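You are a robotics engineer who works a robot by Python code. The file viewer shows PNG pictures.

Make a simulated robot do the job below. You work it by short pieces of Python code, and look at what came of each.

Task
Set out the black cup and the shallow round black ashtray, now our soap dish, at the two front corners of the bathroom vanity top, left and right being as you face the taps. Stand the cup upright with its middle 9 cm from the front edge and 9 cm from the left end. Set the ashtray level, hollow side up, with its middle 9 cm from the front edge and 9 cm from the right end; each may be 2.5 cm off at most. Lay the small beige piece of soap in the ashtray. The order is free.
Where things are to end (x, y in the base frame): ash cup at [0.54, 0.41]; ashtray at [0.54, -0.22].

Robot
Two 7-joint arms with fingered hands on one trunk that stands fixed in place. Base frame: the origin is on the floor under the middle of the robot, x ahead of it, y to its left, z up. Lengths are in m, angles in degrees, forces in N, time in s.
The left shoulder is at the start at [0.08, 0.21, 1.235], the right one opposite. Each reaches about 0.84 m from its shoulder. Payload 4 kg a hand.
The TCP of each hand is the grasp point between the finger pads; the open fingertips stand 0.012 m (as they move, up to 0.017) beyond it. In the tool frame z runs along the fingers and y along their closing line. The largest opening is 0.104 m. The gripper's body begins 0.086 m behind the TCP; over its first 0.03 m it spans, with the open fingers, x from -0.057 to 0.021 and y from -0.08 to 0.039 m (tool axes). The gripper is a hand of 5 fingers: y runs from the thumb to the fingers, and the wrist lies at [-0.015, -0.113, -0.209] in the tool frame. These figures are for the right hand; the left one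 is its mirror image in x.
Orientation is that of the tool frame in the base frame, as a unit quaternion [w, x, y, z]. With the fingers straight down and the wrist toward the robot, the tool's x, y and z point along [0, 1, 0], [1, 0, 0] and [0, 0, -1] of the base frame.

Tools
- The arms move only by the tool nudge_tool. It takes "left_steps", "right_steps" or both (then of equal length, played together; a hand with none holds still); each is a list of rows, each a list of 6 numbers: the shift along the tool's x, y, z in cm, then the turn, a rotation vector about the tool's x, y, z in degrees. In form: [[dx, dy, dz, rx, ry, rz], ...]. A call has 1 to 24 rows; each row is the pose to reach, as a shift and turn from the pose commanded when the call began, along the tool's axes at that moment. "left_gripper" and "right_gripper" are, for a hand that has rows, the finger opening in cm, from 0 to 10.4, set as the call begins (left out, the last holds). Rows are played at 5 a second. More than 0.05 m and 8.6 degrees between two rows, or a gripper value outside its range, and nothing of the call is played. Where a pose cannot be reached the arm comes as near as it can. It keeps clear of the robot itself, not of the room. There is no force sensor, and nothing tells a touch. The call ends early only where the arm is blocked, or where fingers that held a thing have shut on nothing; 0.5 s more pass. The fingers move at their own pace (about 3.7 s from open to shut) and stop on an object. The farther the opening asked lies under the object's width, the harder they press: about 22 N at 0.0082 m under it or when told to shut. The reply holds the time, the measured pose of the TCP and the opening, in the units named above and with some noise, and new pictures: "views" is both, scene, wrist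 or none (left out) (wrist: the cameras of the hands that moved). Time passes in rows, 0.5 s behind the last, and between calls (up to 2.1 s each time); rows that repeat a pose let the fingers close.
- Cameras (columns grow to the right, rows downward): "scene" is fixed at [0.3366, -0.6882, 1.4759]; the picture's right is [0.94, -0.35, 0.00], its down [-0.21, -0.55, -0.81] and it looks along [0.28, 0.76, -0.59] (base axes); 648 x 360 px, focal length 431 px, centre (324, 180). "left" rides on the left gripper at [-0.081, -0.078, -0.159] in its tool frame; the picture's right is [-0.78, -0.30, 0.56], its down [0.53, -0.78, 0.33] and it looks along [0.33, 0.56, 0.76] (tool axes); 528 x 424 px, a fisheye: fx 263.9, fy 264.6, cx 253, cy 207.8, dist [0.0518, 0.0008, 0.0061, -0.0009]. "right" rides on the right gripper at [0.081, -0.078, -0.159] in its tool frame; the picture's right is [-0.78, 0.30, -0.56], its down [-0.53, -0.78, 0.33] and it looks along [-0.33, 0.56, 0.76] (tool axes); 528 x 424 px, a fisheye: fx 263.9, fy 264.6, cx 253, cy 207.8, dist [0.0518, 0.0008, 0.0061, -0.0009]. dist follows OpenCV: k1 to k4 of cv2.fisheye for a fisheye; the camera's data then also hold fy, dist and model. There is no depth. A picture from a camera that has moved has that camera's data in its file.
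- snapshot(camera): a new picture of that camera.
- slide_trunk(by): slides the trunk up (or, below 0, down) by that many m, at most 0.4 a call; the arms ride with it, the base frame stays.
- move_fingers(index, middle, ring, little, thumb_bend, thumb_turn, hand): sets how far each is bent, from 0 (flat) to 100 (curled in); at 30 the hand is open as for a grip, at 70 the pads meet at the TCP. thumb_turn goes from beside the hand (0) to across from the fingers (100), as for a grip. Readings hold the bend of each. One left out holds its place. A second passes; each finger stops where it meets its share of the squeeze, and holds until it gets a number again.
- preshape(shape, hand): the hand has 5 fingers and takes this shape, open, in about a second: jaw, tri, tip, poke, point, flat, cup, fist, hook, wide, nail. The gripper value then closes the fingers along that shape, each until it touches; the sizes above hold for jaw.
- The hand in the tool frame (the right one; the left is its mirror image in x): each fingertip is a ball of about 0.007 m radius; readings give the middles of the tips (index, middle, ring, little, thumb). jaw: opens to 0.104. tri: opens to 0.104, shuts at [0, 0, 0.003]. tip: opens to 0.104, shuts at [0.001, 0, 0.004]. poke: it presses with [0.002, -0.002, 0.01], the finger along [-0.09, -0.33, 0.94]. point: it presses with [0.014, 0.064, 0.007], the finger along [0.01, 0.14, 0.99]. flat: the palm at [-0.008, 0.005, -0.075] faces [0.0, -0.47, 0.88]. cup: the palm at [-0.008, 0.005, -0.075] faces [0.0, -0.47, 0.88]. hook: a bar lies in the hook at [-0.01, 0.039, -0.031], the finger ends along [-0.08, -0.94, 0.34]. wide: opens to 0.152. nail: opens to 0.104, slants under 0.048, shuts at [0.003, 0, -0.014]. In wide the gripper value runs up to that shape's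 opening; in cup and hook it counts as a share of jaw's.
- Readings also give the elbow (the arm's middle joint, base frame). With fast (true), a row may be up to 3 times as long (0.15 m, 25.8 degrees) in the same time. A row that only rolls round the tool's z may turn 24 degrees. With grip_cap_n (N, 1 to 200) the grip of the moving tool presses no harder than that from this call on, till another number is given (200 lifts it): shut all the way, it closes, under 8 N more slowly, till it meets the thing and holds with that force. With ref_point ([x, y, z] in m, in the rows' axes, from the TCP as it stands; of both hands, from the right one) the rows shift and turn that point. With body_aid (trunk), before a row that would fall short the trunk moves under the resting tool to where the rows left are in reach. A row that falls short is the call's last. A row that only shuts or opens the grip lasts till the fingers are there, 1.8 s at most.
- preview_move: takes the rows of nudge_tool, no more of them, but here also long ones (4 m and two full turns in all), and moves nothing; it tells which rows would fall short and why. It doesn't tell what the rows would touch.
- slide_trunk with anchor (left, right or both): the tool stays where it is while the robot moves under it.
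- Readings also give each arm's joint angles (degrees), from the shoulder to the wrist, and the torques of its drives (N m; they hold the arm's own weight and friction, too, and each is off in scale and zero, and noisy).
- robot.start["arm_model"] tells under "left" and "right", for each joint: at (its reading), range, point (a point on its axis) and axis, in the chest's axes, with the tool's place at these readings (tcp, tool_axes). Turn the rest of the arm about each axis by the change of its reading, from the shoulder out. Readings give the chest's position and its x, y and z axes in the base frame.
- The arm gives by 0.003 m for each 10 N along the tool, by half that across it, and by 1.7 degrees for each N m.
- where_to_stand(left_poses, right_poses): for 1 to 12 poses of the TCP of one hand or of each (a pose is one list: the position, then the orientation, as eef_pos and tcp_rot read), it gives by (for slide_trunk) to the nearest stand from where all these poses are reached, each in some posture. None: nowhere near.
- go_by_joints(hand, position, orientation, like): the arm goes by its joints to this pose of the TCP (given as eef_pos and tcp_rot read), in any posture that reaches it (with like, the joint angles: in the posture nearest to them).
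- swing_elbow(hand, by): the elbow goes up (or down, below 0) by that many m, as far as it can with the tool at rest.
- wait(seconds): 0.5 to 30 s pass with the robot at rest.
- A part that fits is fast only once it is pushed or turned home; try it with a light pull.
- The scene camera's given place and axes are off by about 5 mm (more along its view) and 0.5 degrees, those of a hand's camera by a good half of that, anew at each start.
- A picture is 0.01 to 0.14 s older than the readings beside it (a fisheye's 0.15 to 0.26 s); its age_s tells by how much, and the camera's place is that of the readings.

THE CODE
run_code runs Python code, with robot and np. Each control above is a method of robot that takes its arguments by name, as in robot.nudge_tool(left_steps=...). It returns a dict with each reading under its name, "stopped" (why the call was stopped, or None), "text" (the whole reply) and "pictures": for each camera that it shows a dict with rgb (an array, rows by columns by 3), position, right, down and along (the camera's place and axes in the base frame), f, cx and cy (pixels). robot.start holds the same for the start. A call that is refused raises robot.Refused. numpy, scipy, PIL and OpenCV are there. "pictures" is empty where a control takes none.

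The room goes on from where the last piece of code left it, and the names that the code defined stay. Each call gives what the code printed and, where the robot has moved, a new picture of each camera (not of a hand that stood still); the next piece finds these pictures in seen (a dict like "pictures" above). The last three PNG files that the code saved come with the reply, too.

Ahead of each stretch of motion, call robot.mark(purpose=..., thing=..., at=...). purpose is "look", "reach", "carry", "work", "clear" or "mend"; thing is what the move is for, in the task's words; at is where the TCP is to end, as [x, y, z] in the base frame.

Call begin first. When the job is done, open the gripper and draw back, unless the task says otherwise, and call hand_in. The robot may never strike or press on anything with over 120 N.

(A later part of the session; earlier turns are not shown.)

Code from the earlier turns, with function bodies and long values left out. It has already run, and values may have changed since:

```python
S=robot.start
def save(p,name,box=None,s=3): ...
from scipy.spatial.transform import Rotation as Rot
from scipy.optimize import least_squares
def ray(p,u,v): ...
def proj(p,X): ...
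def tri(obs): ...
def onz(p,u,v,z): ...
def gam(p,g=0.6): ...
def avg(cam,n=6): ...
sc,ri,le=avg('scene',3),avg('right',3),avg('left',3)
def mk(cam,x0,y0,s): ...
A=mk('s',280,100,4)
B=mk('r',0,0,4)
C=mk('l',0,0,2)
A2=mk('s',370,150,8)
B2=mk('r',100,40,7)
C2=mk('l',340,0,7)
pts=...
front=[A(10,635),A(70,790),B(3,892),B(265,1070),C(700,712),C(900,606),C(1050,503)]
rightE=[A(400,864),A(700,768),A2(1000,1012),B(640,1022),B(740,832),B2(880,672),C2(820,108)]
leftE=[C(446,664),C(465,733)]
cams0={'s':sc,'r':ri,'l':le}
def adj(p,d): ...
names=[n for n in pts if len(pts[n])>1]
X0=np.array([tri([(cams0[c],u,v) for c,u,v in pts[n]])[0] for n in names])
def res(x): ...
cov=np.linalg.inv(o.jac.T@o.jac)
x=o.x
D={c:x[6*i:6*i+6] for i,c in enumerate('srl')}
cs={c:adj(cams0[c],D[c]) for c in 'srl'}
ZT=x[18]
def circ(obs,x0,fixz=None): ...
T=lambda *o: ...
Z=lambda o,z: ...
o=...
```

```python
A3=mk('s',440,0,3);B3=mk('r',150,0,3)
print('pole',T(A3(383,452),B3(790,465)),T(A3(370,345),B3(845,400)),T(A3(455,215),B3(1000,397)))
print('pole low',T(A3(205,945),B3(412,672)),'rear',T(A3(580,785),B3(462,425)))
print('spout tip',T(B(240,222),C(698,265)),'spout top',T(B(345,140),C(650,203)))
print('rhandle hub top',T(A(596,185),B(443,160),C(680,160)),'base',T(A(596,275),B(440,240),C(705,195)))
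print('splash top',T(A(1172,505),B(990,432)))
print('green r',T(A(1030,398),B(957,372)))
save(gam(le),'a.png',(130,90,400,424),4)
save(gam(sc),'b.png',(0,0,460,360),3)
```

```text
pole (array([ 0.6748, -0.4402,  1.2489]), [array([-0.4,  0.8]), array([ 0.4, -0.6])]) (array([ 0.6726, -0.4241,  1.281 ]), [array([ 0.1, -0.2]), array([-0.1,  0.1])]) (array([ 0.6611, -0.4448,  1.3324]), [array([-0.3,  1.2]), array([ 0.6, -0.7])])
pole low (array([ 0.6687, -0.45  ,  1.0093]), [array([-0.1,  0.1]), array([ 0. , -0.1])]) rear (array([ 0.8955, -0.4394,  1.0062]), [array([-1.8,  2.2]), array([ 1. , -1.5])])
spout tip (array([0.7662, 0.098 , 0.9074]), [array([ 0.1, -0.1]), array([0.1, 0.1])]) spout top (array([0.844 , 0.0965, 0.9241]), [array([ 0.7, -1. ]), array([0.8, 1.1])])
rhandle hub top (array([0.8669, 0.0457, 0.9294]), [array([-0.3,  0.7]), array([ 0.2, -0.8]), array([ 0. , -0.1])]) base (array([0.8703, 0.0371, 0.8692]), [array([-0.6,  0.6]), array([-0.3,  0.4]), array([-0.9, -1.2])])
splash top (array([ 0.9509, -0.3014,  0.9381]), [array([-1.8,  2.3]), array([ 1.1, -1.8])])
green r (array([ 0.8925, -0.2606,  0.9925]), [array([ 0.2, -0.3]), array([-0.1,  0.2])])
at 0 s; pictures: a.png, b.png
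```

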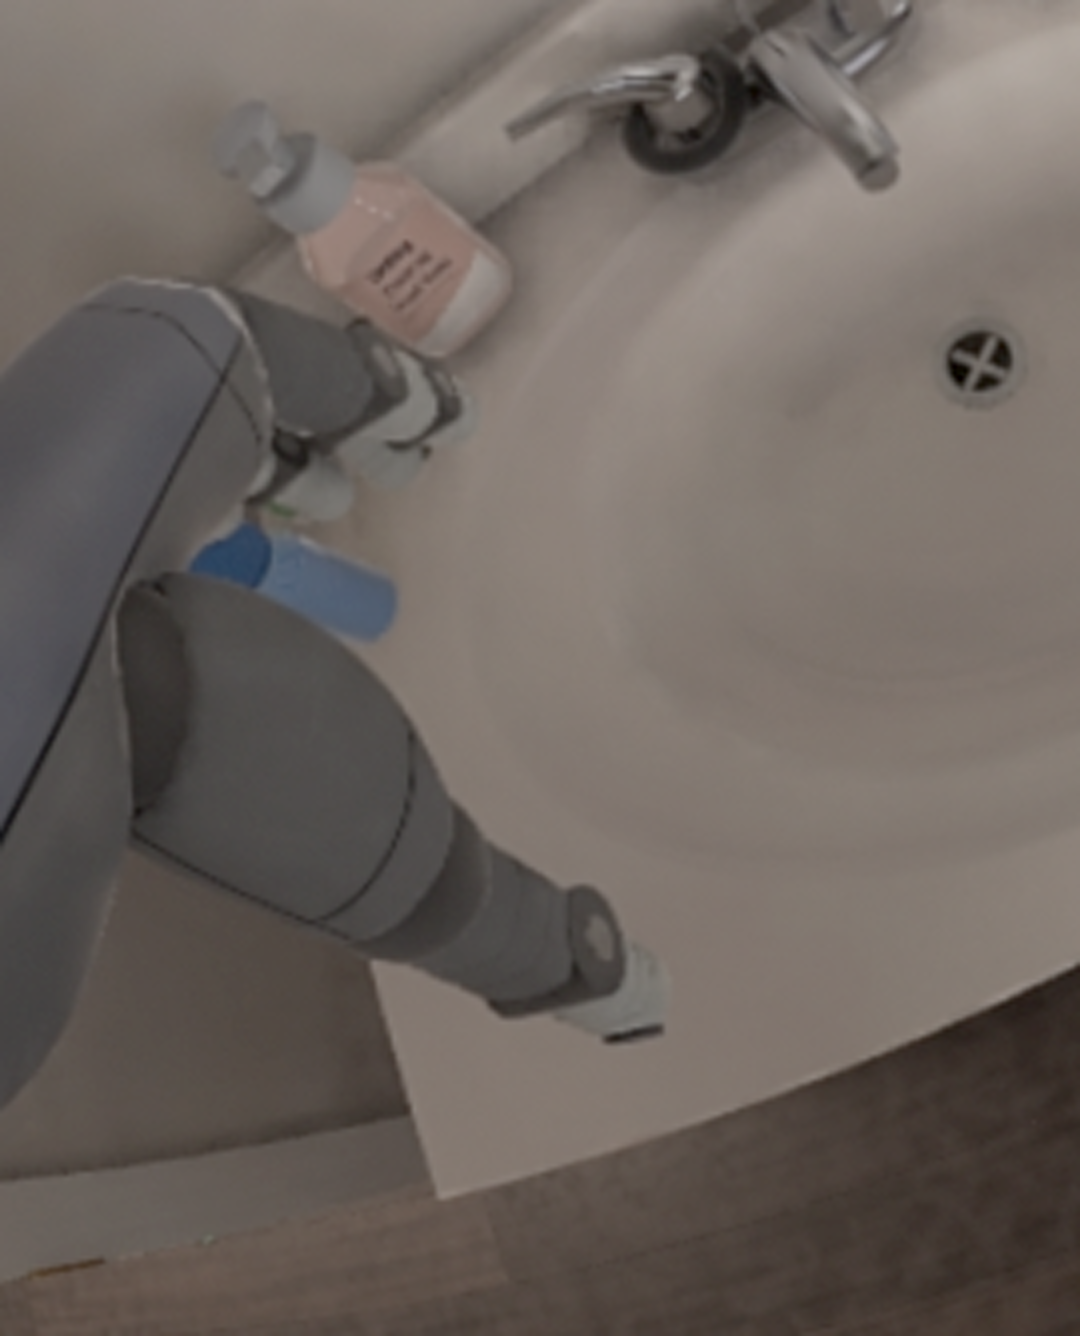

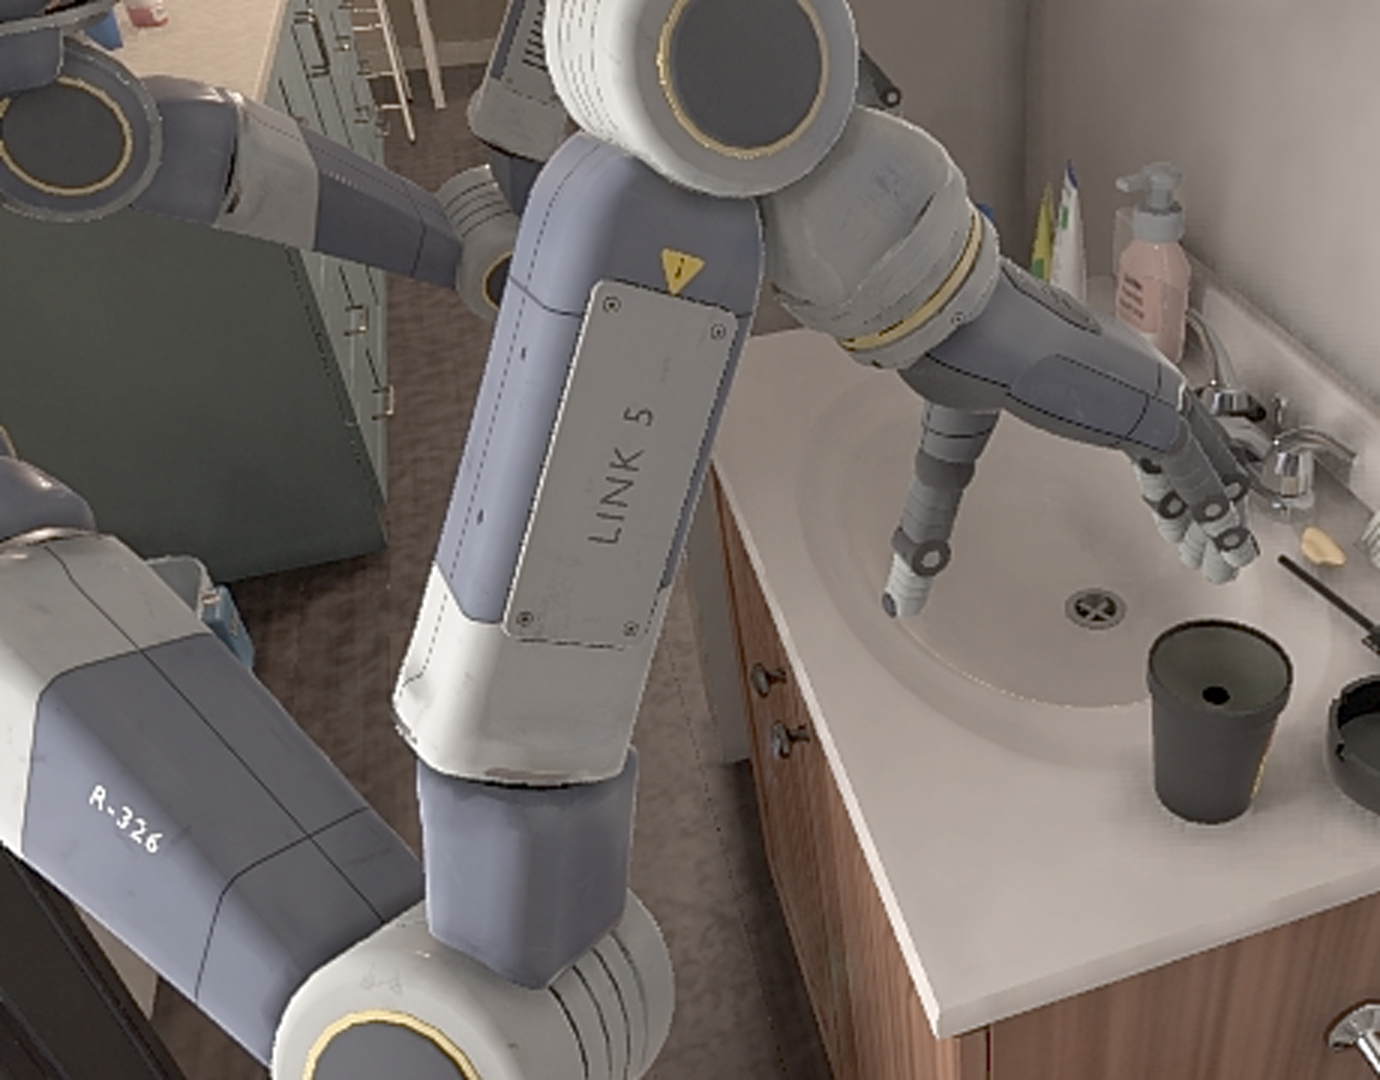

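```python
print('baseboard',Z(C(240,824),0),Z(C(470,778),0),Z(C(360,805),0))
A4=mk('s',0,0,3);C4=mk('l',130,90,4)
print('wall end',Z(A4(722,765),0),Z(A4(748,757),0))
o_,d_=ray(cs['s'],*A4(1027,100)[1:]);print('corner',o_+d_*(0.953-o_[0])/d_[0])
print('blue',Z(C4(385,620),.87),'rim',[Z(C4(*p),.87) for p in [(470,630),(520,760),(620,830),(760,868)]])
print('rim r',[Z(B(*p),.87) for p in [(150,795),(300,808),(450,775),(605,500)]])
AM=S['arm_model']
def fk(hand,q,chest):
    m=AM[hand];R=np.eye(3);t=np.zeros(3);P=[]
    for i in range(7):
        p=np.array(m['point'][i]);a=np.array(m['axis'][i]);a=a/np.linalg.norm(a)
        P.append(R@p+t)
        Ri=Rot.from_rotvec(a*np.radians(q[i]-m['at'][i])).as_matrix()
        t=R@(p-Ri@p)+t;R=R@Ri
    return R@np.array(m['tcp'])+t+chest,R@np.array(m['tool_axes']).T,np.array(P)+chest
def ori(hand,phi,theta=0,alpha=0):
    # phi: heading of thumb->fingers; theta: roll about that line, index side up; alpha: pitch, fingers forward
    R0=np.array([[0,1,0],[1,0,0],[0,0,-1.]]).T
    s=1 if hand=='right' else -1
    return Rot.from_euler('z',phi,degrees=True).as_matrix()@Rot.from_euler('x',s*theta,degrees=True).as_matrix()@Rot.from_euler('y',-alpha,degrees=True).as_matrix()@R0
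def q2R(q):return Rot.from_quat([q[1],q[2],q[3],q[0]]).as_matrix()
def R2q(R):
    q=Rot.from_matrix(R).as_quat();return [q[3],q[0],q[1],q[2]]
cmd={h:(np.array(S[h+'_eef_pos']),q2R(S[h+'_tcp_rot'])) for h in('left','right')}
from scipy.interpolate import PchipInterpolator,CubicSpline
from scipy.spatial.transform import Slerp
def path(start,wps,step=0.035,ang=6.5,n=None,ease=True):
    Ps=np.array([start[0]]+[w[0] for w in wps]);Rs=Rot.from_matrix([start[1]]+[w[1] for w in wps])
    seg=np.maximum(np.linalg.norm(np.diff(Ps,axis=0),axis=1)/step,np.degrees((Rs[:-1].inv()*Rs[1:]).magnitude())/ang)+1e-6
    s=np.r_[0,np.cumsum(seg)]
    if n is None:n=max(2,int(np.ceil(s[-1]*1.15))+1)
    u=np.arange(1,n+1)/n
    if ease:
        v=np.minimum(1,np.minimum(np.arange(1,n+1)/2.5,np.arange(n,0,-1)/3.));u=np.cumsum(v)/v.sum()
    u=np.clip(u*s[-1],0,s[-1])
    return list(zip(PchipInterpolator(s,Ps)(u),Slerp(s,Rs)(u).as_matrix()))
def rows(start,poses):
    p0,R0=start
    return [[float(v) for v in np.r_[R0.T@(p-p0)*100,np.degrees(Rot.from_matrix(R0.T@R).as_rotvec())]] for p,R in poses]
def show(r,hands=('left','right')):
    print('t',r.get('clock'),'stopped',r['stopped'],'chest',r.get('chest position'))
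    for h in hands:
        if h+'_eef_pos' not in r: continue
        e=np.array(r[h+'_eef_pos'])-cmd[h][0];a=np.degrees(Rot.from_matrix(q2R(r[h+'_tcp_rot'])@cmd[h][1].T).as_rotvec())
        print(h,r[h+'_eef_pos'],'err',e,np.round(a,1),'w',r[h+'_grip_width'],'\n q',r[h+'_joint angles'],'elb',r[h+'_elbow'],'\n tq',r[h+'_joint torques'],'\n bend',r[h+'_bend'],'tips',r[h+'_fingertips'])
LOG=[]
def go(hand,poses,grip=None,**kw):
    a={hand+'_steps':rows(cmd[hand],poses)}
    if grip is not None:a[hand+'_gripper']=grip
    r=robot.nudge_tool(**a,**kw);cmd[hand]=poses[-1];LOG.append(r);show(r,(hand,))
    if r['stopped']:print(r['text'])
    return r
def prev(hand,poses):
    print(robot.preview_move(**{hand+'_steps':rows(cmd[hand],poses)})['text'])
CUP=np.array([0.661,-0.210,0.87])
Rg=ori('left',35,55);print(Rg)
Pg=CUP+[0,0,.073]
Rd=ori('left',75,55);Pd=np.array([.54,.41,.943])
prev('left',[(Pg-0.12*Rg[:,2],Rg),(Pg,Rg),(Pg+[0,0,.05],Rg),(Pd+[0,0,.05],Rd),(Pd,Rd)])
Ra=ori('right',-35,15);Rs_=ori('right',-12,22,18)
Ps_=np.array([.8585,-.033,.879])-Rs_@[0,.021,.003]
print(robot.where_to_stand(right_poses=[[.786,-.241,.888]+R2q(Ra)])['text'])
print(robot.where_to_stand(right_poses=[list(Ps_)+R2q(Rs_)])['text'])
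w=Ps_+Rs_@[-.015,-.113,-.209];print(w,np.hypot(w[0]-.08,w[1]+.21))
```

```text
baseboard [0.4028 2.6494 0.    ] [0.4231 1.24   0.    ] [0.4134 1.756  0.    ]
wall end [0.4494 0.7829 0.    ] [0.4912 0.7855 0.    ]
corner [0.953  0.8002 0.9676]
blue [0.7386 0.4291 0.87  ] rim [array([0.7059, 0.3818, 0.87  ]), array([0.6321, 0.3789, 0.87  ]), array([0.5803, 0.3435, 0.87  ]), array([0.5386, 0.2911, 0.87  ])]
rim r [array([ 0.5208, -0.0726,  0.87  ]), array([ 0.5536, -0.1291,  0.87  ]), array([ 0.605 , -0.1746,  0.87  ]), array([ 0.7826, -0.1493,  0.87  ])]
[[-0.329   0.8192  0.4698]
 [ 0.4698  0.5736 -0.671 ]
 [-0.8192  0.     -0.5736]]
every row is in reach
left fingertips at the last pose, as now bent (base frame): [[0.56, 0.463, 0.946], [0.551, 0.466, 0.931], [0.539, 0.471, 0.919], [0.515, 0.474, 0.918], [0.525, 0.351, 0.941]]
by: None
by: None
[ 0.6544 -0.0652  1.0219] 0.5923653960956132
at 0 s; pictures: scene
```

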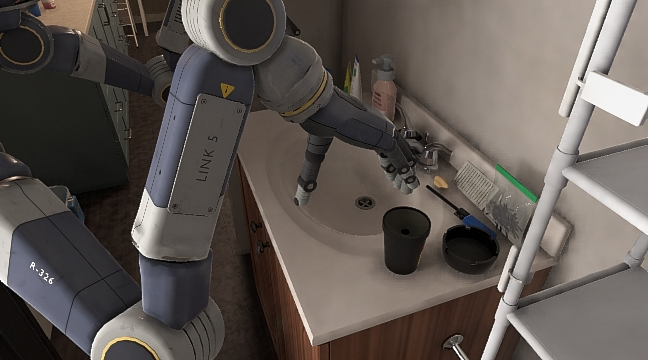

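```python
W=np.array([-.015,-.113,-.209])
def wd(P,R):
    w=P+R@W;return np.round([np.hypot(w[0]-.0805,w[1]+.2104),w[2]],3)
for xx in [.74,.76,.77,.78,.786]:
    P=np.array([xx,-.241,.888]);print(xx,wd(P,Ra),robot.where_to_stand(right_poses=[[float(v) for v in list(P)+R2q(Ra)]])['text'])
for xx in [.786,.80,.81,.82]:
    P=np.array([xx,-.241,.888+.149]);print(xx,wd(P,Ra));prev('right',[(P,Ra)])
prev('right',[(np.array([.786,-.241,.888]),Ra)])
prev('right',[(Ps_+[0,0,.213],Rs_)])
prev('right',[(Ps_,Rs_)])
```

```text
0.74 [0.528 1.086] by: -0.1
0.76 [0.548 1.086] by: -0.1
0.77 [0.558 1.086] by: -0.1
0.78 [0.568 1.086] by: None
0.786 [0.574 1.086] by: None
0.786 [0.574 1.235]
every row is in reach
right fingertips at the last pose, as now bent (base frame): [[0.835, -0.269, 1.036], [0.827, -0.283, 1.031], [0.817, -0.297, 1.031], [0.804, -0.312, 1.045], [0.736, -0.207, 1.036]]
0.8 [0.588 1.235]
every row is in reach
right fingertips at the last pose, as now bent (base frame): [[0.849, -0.269, 1.036], [0.841, -0.283, 1.031], [0.831, -0.297, 1.031], [0.818, -0.312, 1.045], [0.75, -0.207, 1.036]]
0.81 [0.598 1.235]
every row is in reach
right fingertips at the last pose, as now bent (base frame): [[0.859, -0.269, 1.037], [0.851, -0.283, 1.031], [0.841, -0.297, 1.031], [0.828, -0.312, 1.045], [0.76, -0.207, 1.036]]
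0.82 [0.608 1.235]
right hand would fall short: row 1 (row 1: joint 4 at its end (1 is at the shoulder); short by 0.006 m and 1.0 degrees; no clear posture reaches the last pose from here; it does with the tool turned by [6.0, -29.0, -5.0] degrees about the base axes; with body_aid the robot looks for a place from which the rows are in reach)
right fingertips at the last pose, as now bent (base frame): [[0.869, -0.269, 1.037], [0.861, -0.283, 1.031], [0.851, -0.297, 1.031], [0.838, -0.312, 1.045], [0.77, -0.207, 1.036]]
every row is in reach
right fingertips at the last pose, as now bent (base frame): [[0.836, -0.269, 0.887], [0.827, -0.283, 0.882], [0.817, -0.297, 0.882], [0.805, -0.312, 0.896], [0.736, -0.207, 0.887]]
every row is in reach
right fingertips at the last pose, as now bent (base frame): [[0.891, -0.039, 1.106], [0.889, -0.055, 1.099], [0.884, -0.071, 1.096], [0.873, -0.09, 1.107], [0.784, -0.008, 1.071]]
right hand would fall short: row 1 (row 1: joint 4 at its end (1 is at the shoulder); short by 0.035 m and 2.0 degrees; the last pose is in reach with the trunk moved by -0.15 m; with body_aid the robot looks for a place from which the rows are in reach)
right fingertips at the last pose, as now bent (base frame): [[0.892, -0.039, 0.893], [0.89, -0.055, 0.886], [0.885, -0.071, 0.883], [0.873, -0.09, 0.894], [0.784, -0.009, 0.858]]
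at 0 s; pictures: scene
```

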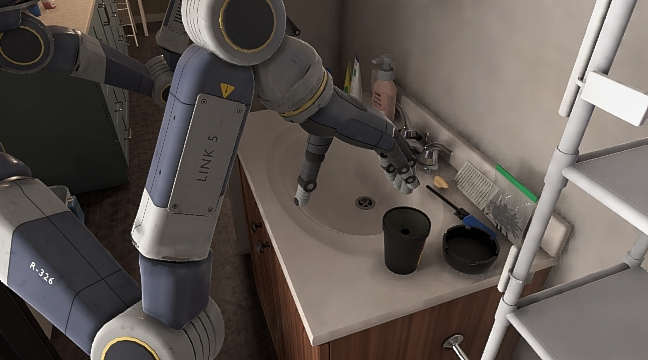

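```python
ah=np.r_[Rg[:2,2],0];ah/=np.linalg.norm(ah)
Pg=CUP+[0,0,.072]+ah*0.001
robot.mark(purpose='reach',thing='black cup',at=[float(v) for v in Pg])
ps=path(cmd['left'],[(Pg-0.17*Rg[:,2],ori('left',30,48)),(Pg-0.09*Rg[:,2],Rg)]);print(len(ps))
prev('left',ps)
r=go('left',ps,10.4)
```

```text
15
every row is in reach
left fingertips at the last pose, as now bent (base frame): [[0.669, -0.123, 0.997], [0.665, -0.115, 0.983], [0.658, -0.104, 0.971], [0.642, -0.086, 0.97], [0.571, -0.187, 0.993]]
t 4.1 stopped None chest [0.0037, -0.0018, 1.2362]
left [0.6188, -0.1524, 0.996] err [-0.0005 -0.002   0.0024] [0.  0.1 0.1] w 0.1035 
 q [-24.3, 38.8, -24.4, 73.3, -22.9, -58.0, 109.1] elb [0.2422, 0.1451, 0.9921] 
 tq [0.27, 10.7, 1.11, 6.5, -0.5, 0.68, -0.06] 
 bend [30.0, 30.0, 30.0, 30.0, 30.0, 97.0] tips [[-0.0057, 0.0581, 0.0036], [0.0111, 0.0594, 0.0039], [0.0279, 0.0602, 0.0003], [0.0434, 0.0567, -0.0191], [-0.0002, -0.0593, 0.0022]]
at 4 s; pictures: scene, left
```

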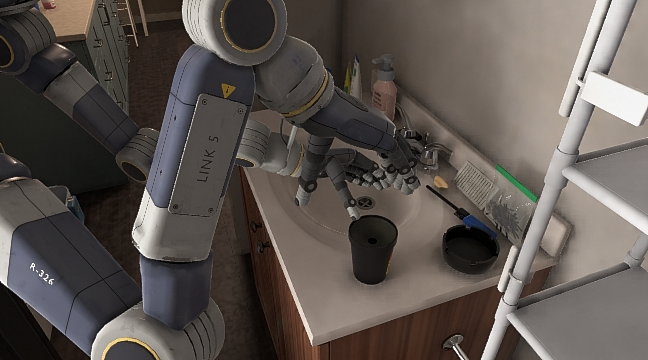

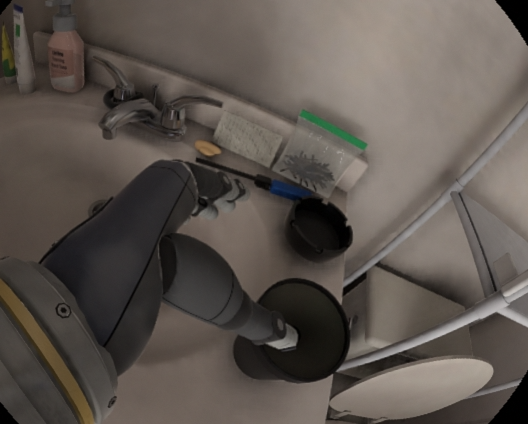

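```python
sc1,le1,ri1=avg('scene',3),avg('left',3),avg('right',3)
cs['s1']=adj(sc1,D['s']);cs['l1']=adj(le1,D['l']);cs['r1']=adj(ri1,D['r'])
save(gam(sc1),'a.png',(300,140,460,300),7)
save(gam(le1),'b.png',(180,90,380,400),4)
save(gam(ri1),'c.png',(60,100,220,260),7)
print(np.abs(sc1['rgb'].astype(float)-seen['scene']['rgb'])[210:290,340:410].mean())
```

```text
0.6754761904761905
at 4 s; pictures: a.png, b.png, c.png
```

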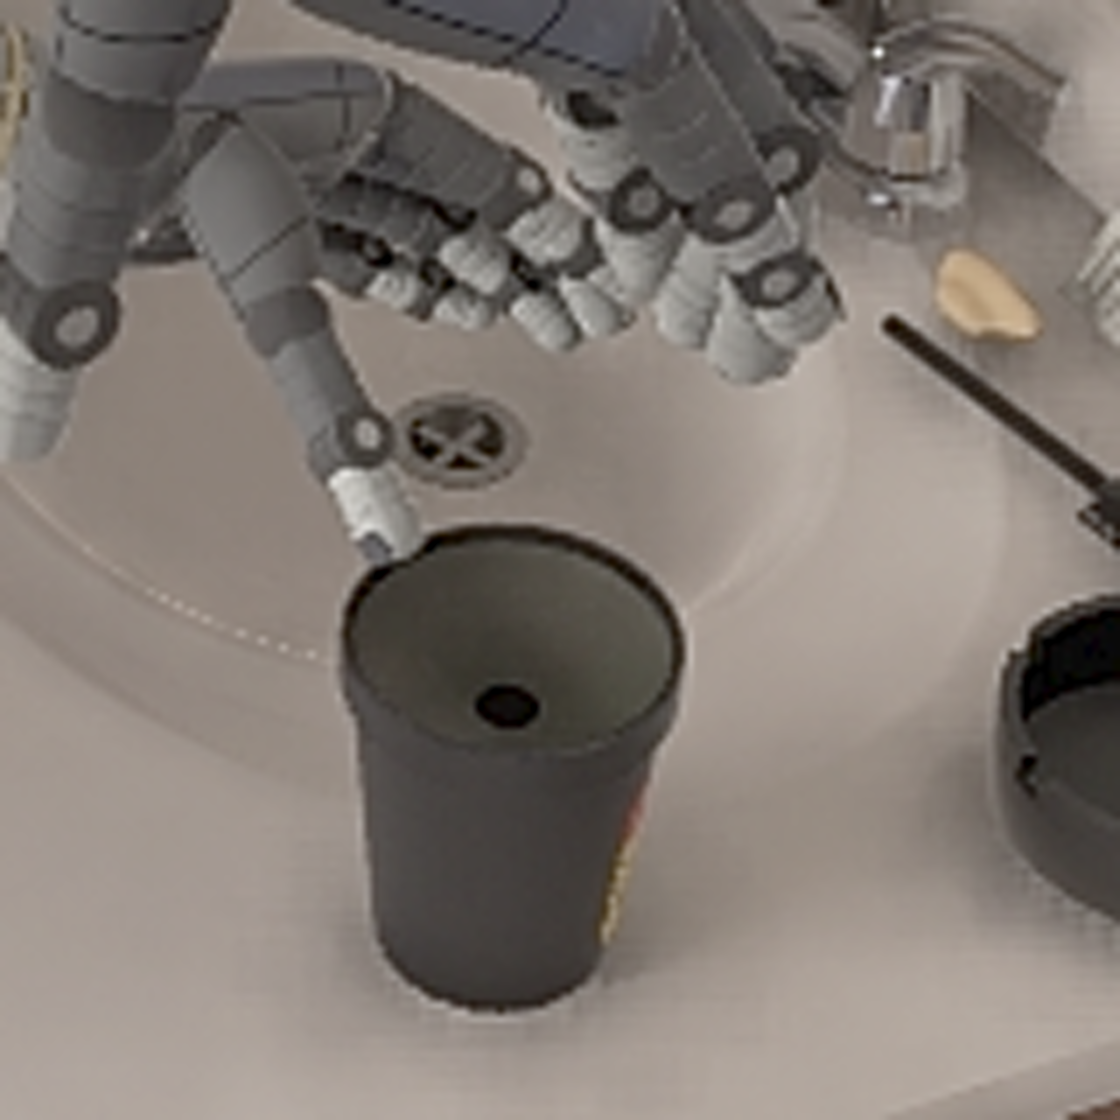

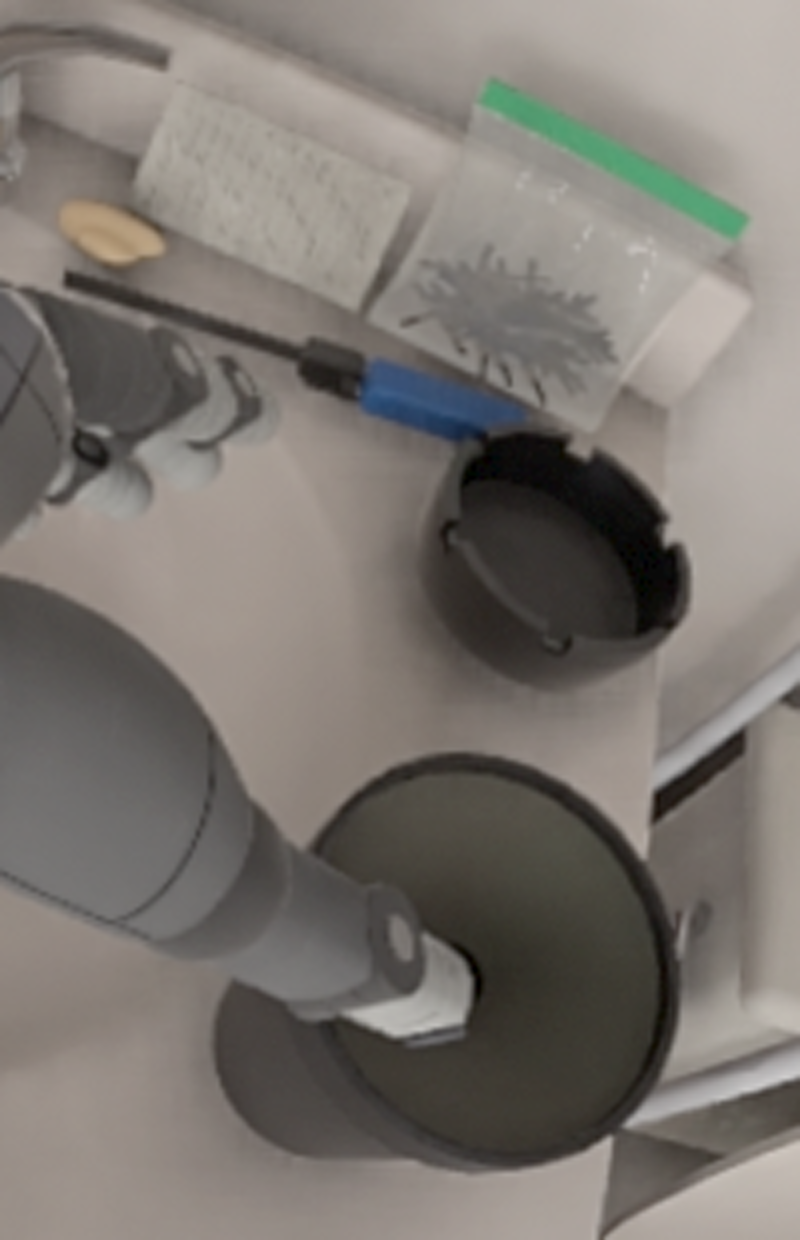

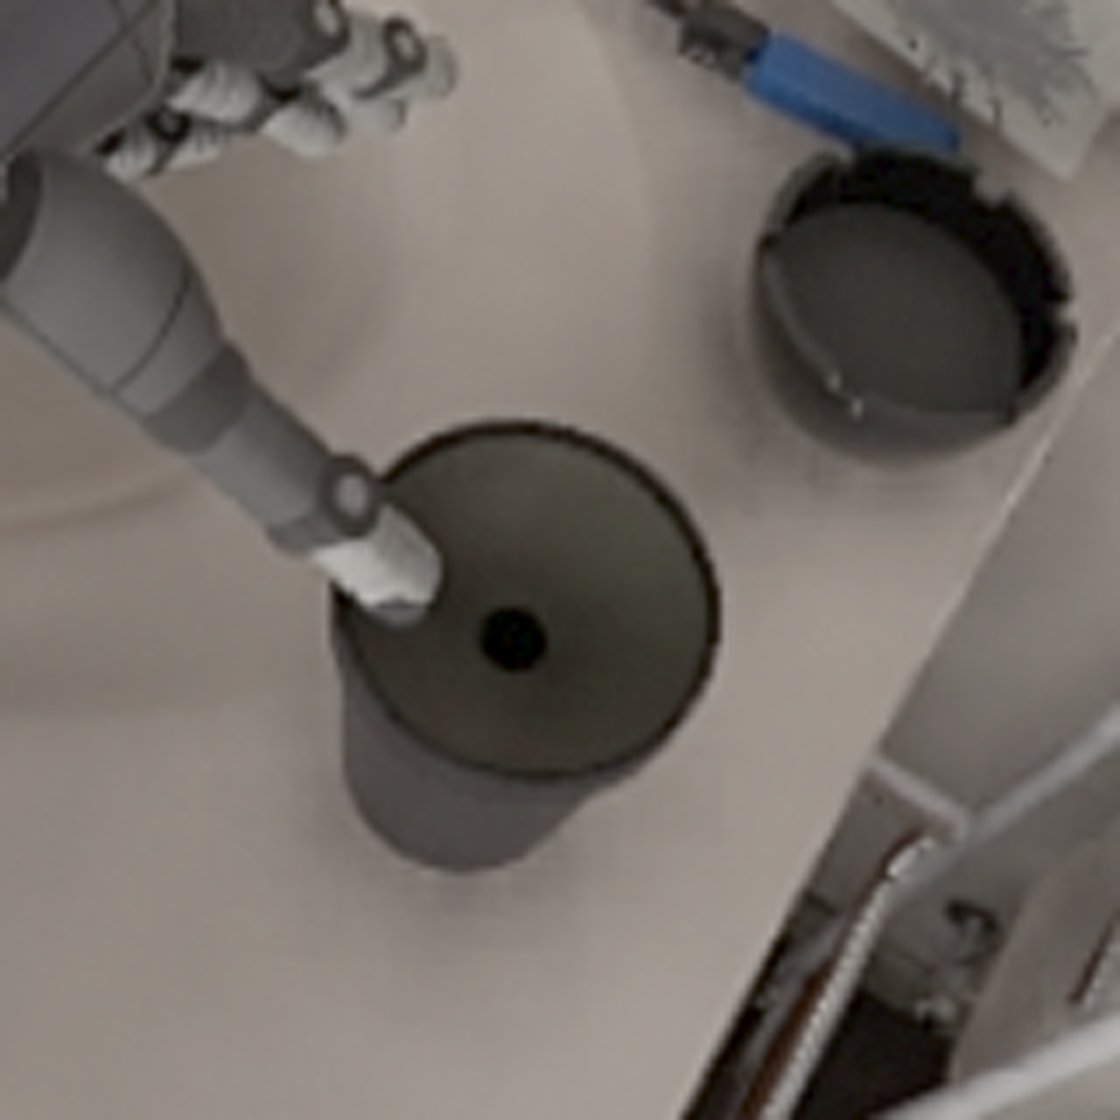

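```python
A5=mk('s1',300,140,7);C5=mk('l1',180,90,4);B5=mk('r1',60,100,7)
cams0.update(s1=sc1,l1=le1,r1=ri1)
pts['soap'].append(C5(110,233));pts['ltip'].append(C5(70,280));pts['cardtl'].append(C5(183,78));pts['cardtr'].append(C5(412,183));pts['cardbl'].append(C5(133,197));pts['cardbr'].append(C5(356,308));pts['handle'].append(C5(167,58));pts['gl'].append(C5(491,77));pts['n1'].append(C5(581,450));pts['n2'].append(C5(670,535))
pts['hole2']=[A5(507,706),B5(514,638)]
pts['gr']=[A(1030,398),B2(979,368),C5(749,217)]
pts['thumb']=[A5(391,538),B5(405,588),C5(442,1000)]
thumbX=np.array(r['left_eef_pos'])+q2R(r['left_tcp_rot'])@np.array(r['left_fingertips'][4])
print(thumbX,T(*pts['thumb']))
def bundle():
    global names,D,cs,XX,ZT
    names=[n for n in pts if len(pts[n])>1]
    X0=np.array([tri([(adj(cams0[c],D[c[0]]),u,v) for c,u,v in pts[n]])[0] for n in names])
    def res(x):
        cs={c:adj(cams0[c],x[6*'srl'.index(c[0]):][:6]) for c in cams0}
        z,xf,yr,yl,a=x[18:23];X=x[23:].reshape(-1,3);r=[]
        for n,Xi in zip(names,X):
            for c,u,v in pts[n]: r+=list((proj(cs[c],Xi)[0]-[u,v])/(0.4 if n!='thumb' else 1.5))
            if n=='thumb':r+=list((Xi-thumbX)/.002)
        for c,u,v in front:
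            P=onz(cs[c],u,v,z); r.append((P[0]-xf-a*(P[1]-.1))/.001)
        for c,u,v in rightE:
            P=onz(cs[c],u,v,z); r.append((P[1]-yr+a*(P[0]-.45))/.001)
        for c,u,v in leftE+pts['lcorner']:
            P=onz(cs[c],u,v,z); r.append((P[1]-yl+a*(P[0]-.45))/.001)
        r+=list(x[0:3]/[.005,.005,.008])+list(x[3:6]/.0087)+list(x[6:9]/.003)+list(x[9:12]/.005)+list(x[12:15]/.003)+list(x[15:18]/.005)
        r+=[(xf-.45)/.004,(yr+.31)/.004,(yl-.5)/.004,a/.01]
        return np.array(r)
    o=least_squares(res,np.r_[D['s'],D['r'],D['l'],.87,.45,-.31,.5,0,X0.ravel()],loss='soft_l1',f_scale=2);x=o.x
    print(o.cost,x[:18].reshape(3,6),x[18:23])
    XX=dict(zip(names,x[23:].reshape(-1,3)))
    for n in names:print(n,XX[n])
    D={c:x[6*i:6*i+6] for i,c in enumerate('srl')};cs={c:adj(cams0[c],D[c[0]]) for c in cams0};ZT=x[18]
bundle()
print('cuptop',*circ([A5(342,630),A5(510,525),A5(620,562),A5(684,650),A5(640,735),A5(530,757),A5(400,725),B5(510,420),B5(650,475),B5(720,610),B5(670,745),B5(550,780),B5(400,720),C5(460,752),C5(600,820),C5(680,990),C5(620,1125),C5(500,1165),C5(370,1090),C5(340,820)],[.6,-.21,.97,.04]))
print('cupbot',*circ([A5(380,950),A5(430,997),A5(500,1012),A5(570,990),B5(350,800),B5(400,856),B5(465,873),B5(520,857),C5(215,1050),C5(245,1125),C5(290,1153)],[.6,-.21,.87,.03],ZT))
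```

```text
[ 0.5714 -0.188   0.9949] (array([ 0.5717, -0.1903,  0.9918]), [array([0.1, 0.7]), array([-1.1, -1.1]), array([2.1, 0.6])])
49.361395051084685 [[-0.0031  0.0017  0.0011 -0.0018 -0.0074  0.0039]
 [ 0.0007  0.0029 -0.0026  0.0041  0.0004 -0.0018]
 [-0.0011 -0.0021  0.0061 -0.0019 -0.0026  0.0043]] [ 0.8709  0.4499 -0.3044  0.4954 -0.0112]
drain [0.7314 0.0968 0.7624]
corner [ 0.4528 -0.3015  0.8702]
soap [ 0.8552 -0.0326  0.8844]
ltip [ 0.8231 -0.0295  0.8793]
cuphole [ 0.6593 -0.208   0.9484]
cardtl [ 0.9218 -0.0281  0.9258]
cardtr [ 0.9231 -0.1392  0.925 ]
cardbl [ 0.8916 -0.0285  0.8773]
cardbr [ 0.8902 -0.1396  0.8753]
handle [ 0.8698 -0.0322  0.961 ]
gl [ 0.8909 -0.1467  0.9988]
n1 [ 0.8295 -0.2395  0.9044]
n2 [ 0.8065 -0.2812  0.9043]
hole2 [ 0.5935 -0.2107  0.9509]
gr [ 0.888  -0.2597  0.9968]
thumb [ 0.5709 -0.189   0.9944]
cuptop [ 0.5946 -0.2092  0.9714  0.0411] [ 0.5  1.3 -0.7 -0.2  1.  -1.5  0.1 -0.6 -0.4  1.1  2.8 -0.1 -1.5  1.2 -2.1 -0.7 -0.5  0.5 -0.5  0.3]
cupbot [ 0.5939 -0.2085  0.87    0.0306] [-0.3 -0.1 -0.2 -0.4 -1.1 -0.3  0.4  0.6  0.4  0.8  0. ]
at 4 s; pictures: none, as the robot has not moved
```

```python
CUP=np.array([0.594,-0.209,0.871])
Pg=CUP+[0,0,.070]+ah*0.000
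yh=Rg[:,1];p0=cmd['left'][0];d=Pg-p0;dl=yh*(d@yh);dr=d-dl
ul=[.15,.45,.75,.95,1,1,1,1,1,1];ur=[0,0,0,.02,.1,.3,.55,.78,.93,1]
ps=[(p0+dl*a+dr*b,Rg) for a,b in zip(ul,ur)]
robot.mark(purpose='reach',thing='black cup',at=[float(v) for v in Pg])
prev('left',ps)
r=go('left',ps)
sc2,le2,ri2=avg('scene',1),avg('left',1),avg('right',1)
save(gam(sc2),'a.png',(300,140,460,300),6)
save(gam(ri2),'c.png',(40,120,200,280),6)
```

```text
every row is in reach
left fingertips at the last pose, as now bent (base frame): [[0.644, -0.182, 0.945], [0.64, -0.174, 0.93], [0.633, -0.163, 0.918], [0.617, -0.145, 0.917], [0.546, -0.245, 0.94]]
t 6.4 stopped None chest [0.0036, -0.002, 1.2365]
left [0.5941, -0.2086, 0.9414] err [0.0001 0.0004 0.0004] [0.  0.1 0.1] w 0.1035 
 q [-32.0, 39.8, -27.6, 61.4, -31.6, -54.7, 124.5] elb [0.2376, 0.1249, 0.9938] 
 tq [-0.29, 11.97, 1.3, 6.9, -0.65, 0.48, -0.04] 
 bend [30.0, 30.0, 30.0, 30.0, 30.0, 97.0] tips [[-0.0057, 0.0581, 0.0036], [0.0111, 0.0594, 0.0039], [0.0279, 0.0602, 0.0003], [0.0434, 0.0567, -0.0191], [-0.0002, -0.0593, 0.0022]]
at 6 s; pictures: scene, left, a.png, c.png
```

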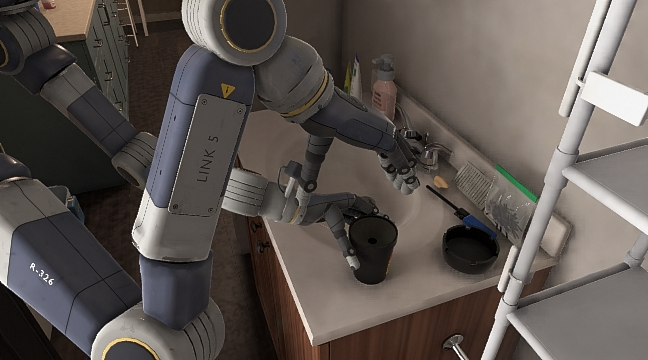

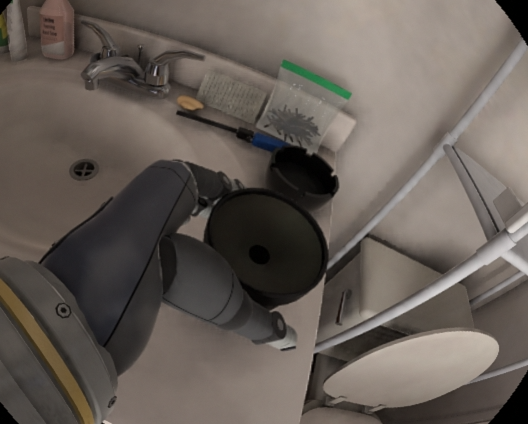

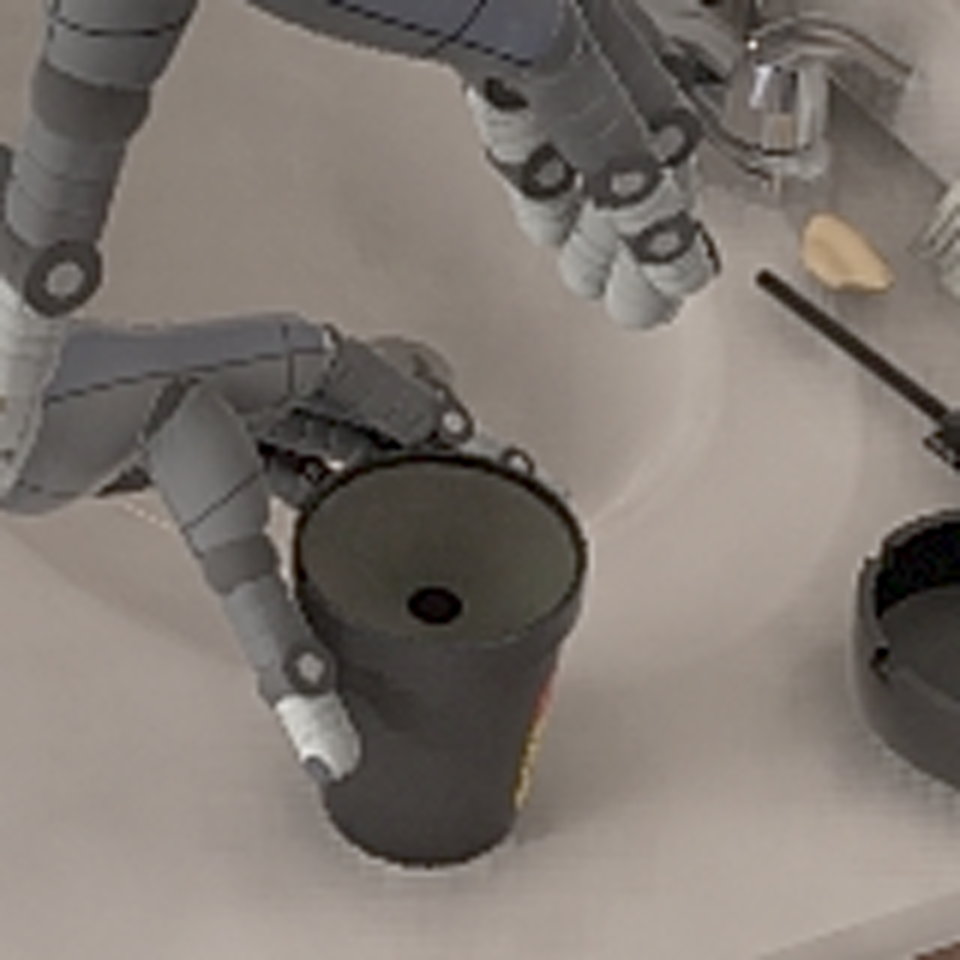

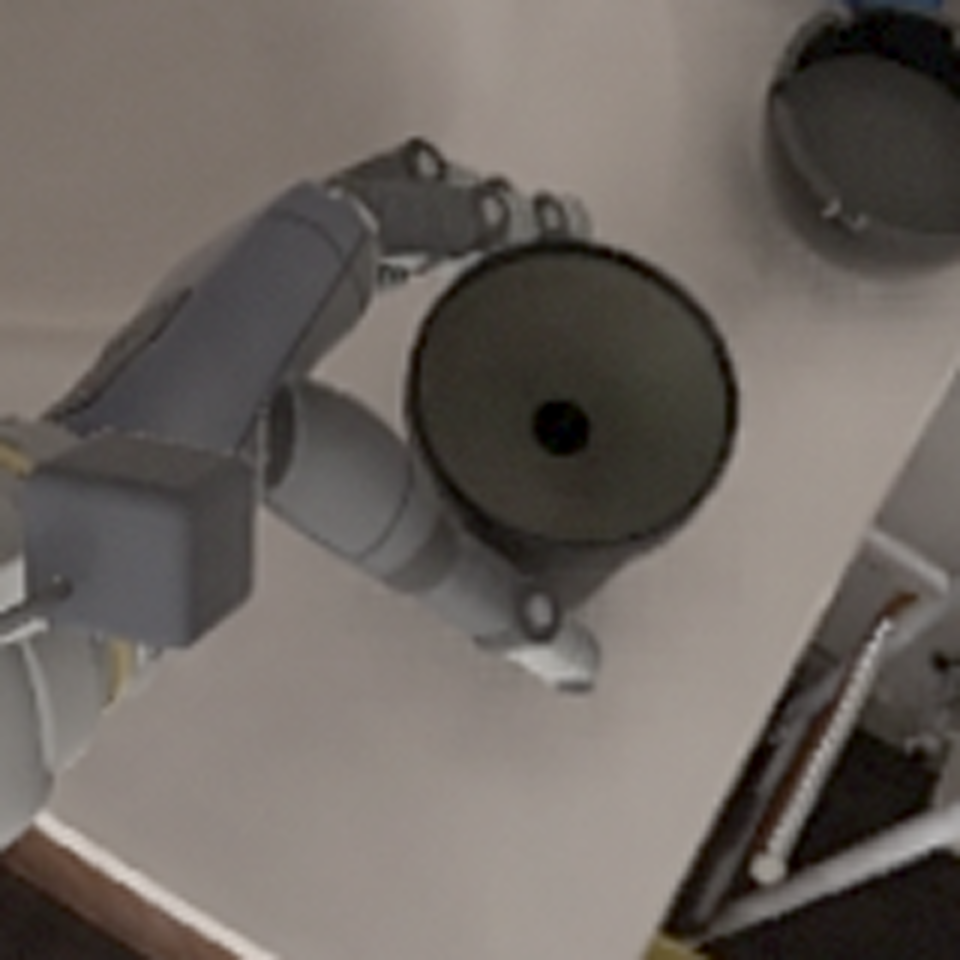

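```python
r=go('left',[cmd['left']]*2,0,grip_cap_n=14)
sc3,ri3=avg('scene',1),avg('right',1)
save(gam(sc3),'a.png',(300,140,460,300),5)
save(gam(ri3),'c.png',(40,120,200,280),5)
```

```text
t 8.7 stopped None chest [0.0036, -0.002, 1.2365]
left [0.5939, -0.2084, 0.9414] err [-0.0001  0.0006  0.0004] [0.  0.1 0.1] w 0.068 
 q [-32.0, 39.8, -27.6, 61.5, -31.5, -54.8, 124.4] elb [0.2376, 0.1249, 0.9938] 
 tq [0.01, 11.87, 1.1, 6.67, -0.71, 0.52, -0.02] 
 bend [43.0, 44.0, 46.0, 49.0, 45.0, 99.0] tips [[-0.0061, 0.0421, 0.0039], [0.0116, 0.0415, 0.0034], [0.0283, 0.0383, 0.0002], [0.0421, 0.0349, -0.0101], [0.0002, -0.0419, 0.0031]]
at 9 s; pictures: scene, left, a.png, c.png
```

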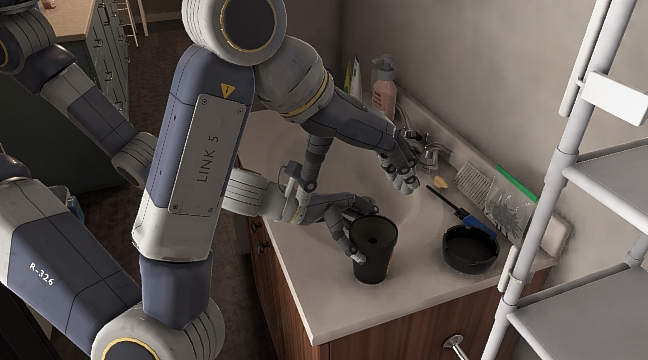

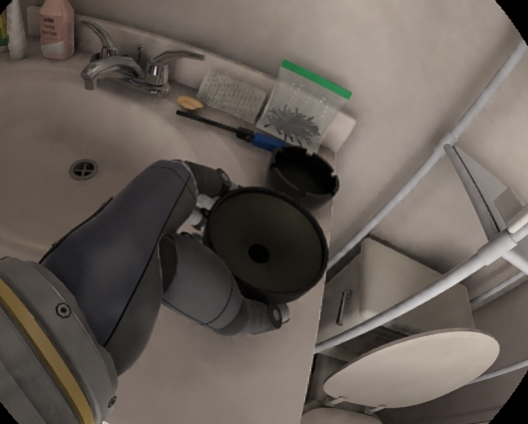

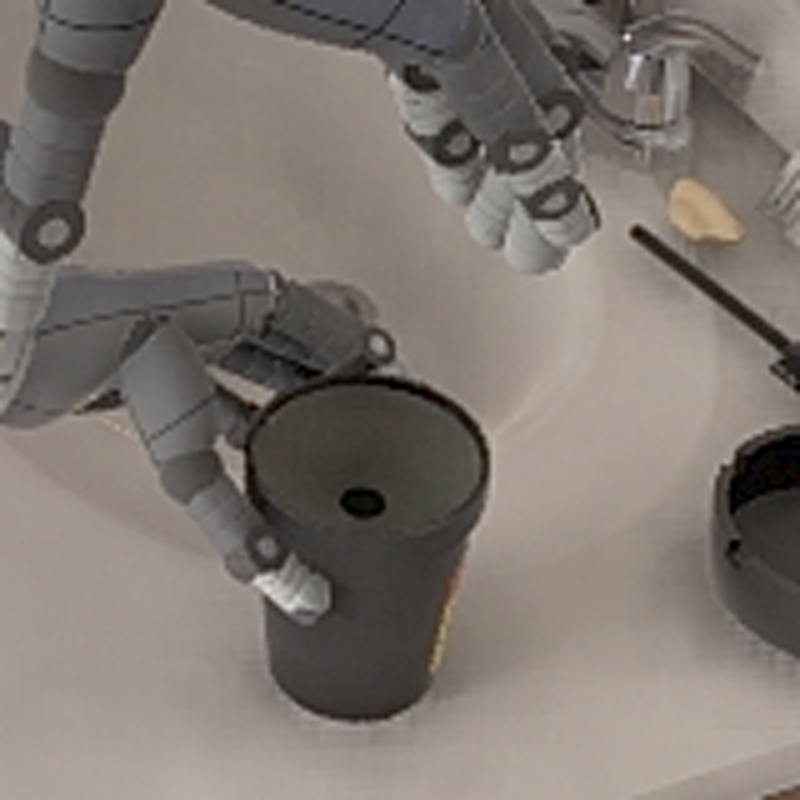

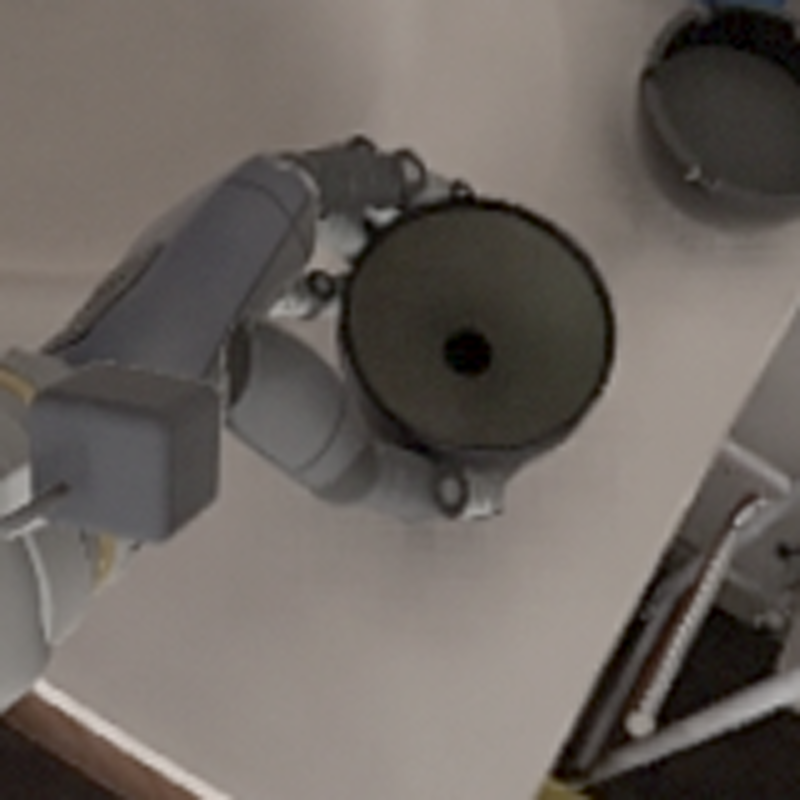

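```python
Pd=np.array([.541,.409,Pg[2]]);Rd=ori('left',70,55)
robot.mark(purpose='carry',thing='black cup',at=[float(v) for v in Pd])
ps=path(cmd['left'],[(Pg+[0,0.004,.03],Rg),(Pg+[-.003,.06,.055],ori('left',38,55)),(Pd+[0.004,-.06,.055],ori('left',67,55)),(Pd+[0,0,.025],Rd)],n=24)
prev('left',ps)
r=go('left',ps)
le4=avg('left',2);sc4=avg('scene',2)
save(np.hstack([gam(seen['left']),gam(le4)]),'a.png',None,1.5)
```

```text
every row is in reach
left fingertips at the last pose, as now bent (base frame): [[0.561, 0.445, 0.968], [0.551, 0.447, 0.954], [0.538, 0.449, 0.942], [0.522, 0.452, 0.937], [0.528, 0.368, 0.964]]
t 14.4 stopped None chest [0.0025, -0.0001, 1.236]
left [0.5402, 0.4064, 0.9651] err [-0.0008 -0.0026 -0.0009] [ 0.  -0.1  0. ] w 0.0679 
 q [25.3, 8.6, 7.0, 104.7, 10.2, -51.3, 55.5] elb [0.1017, 0.2203, 0.9369] 
 tq [-0.45, 5.53, -0.31, 7.04, 0.23, 1.2, 0.06] 
 bend [43.0, 44.0, 46.0, 48.0, 45.0, 99.0] tips [[-0.0061, 0.0421, 0.0039], [0.0116, 0.0415, 0.0034], [0.0276, 0.0385, 0.0005], [0.0421, 0.037, -0.0114], [0.0002, -0.0419, 0.0031]]
at 14 s; pictures: scene, left, a.png
```

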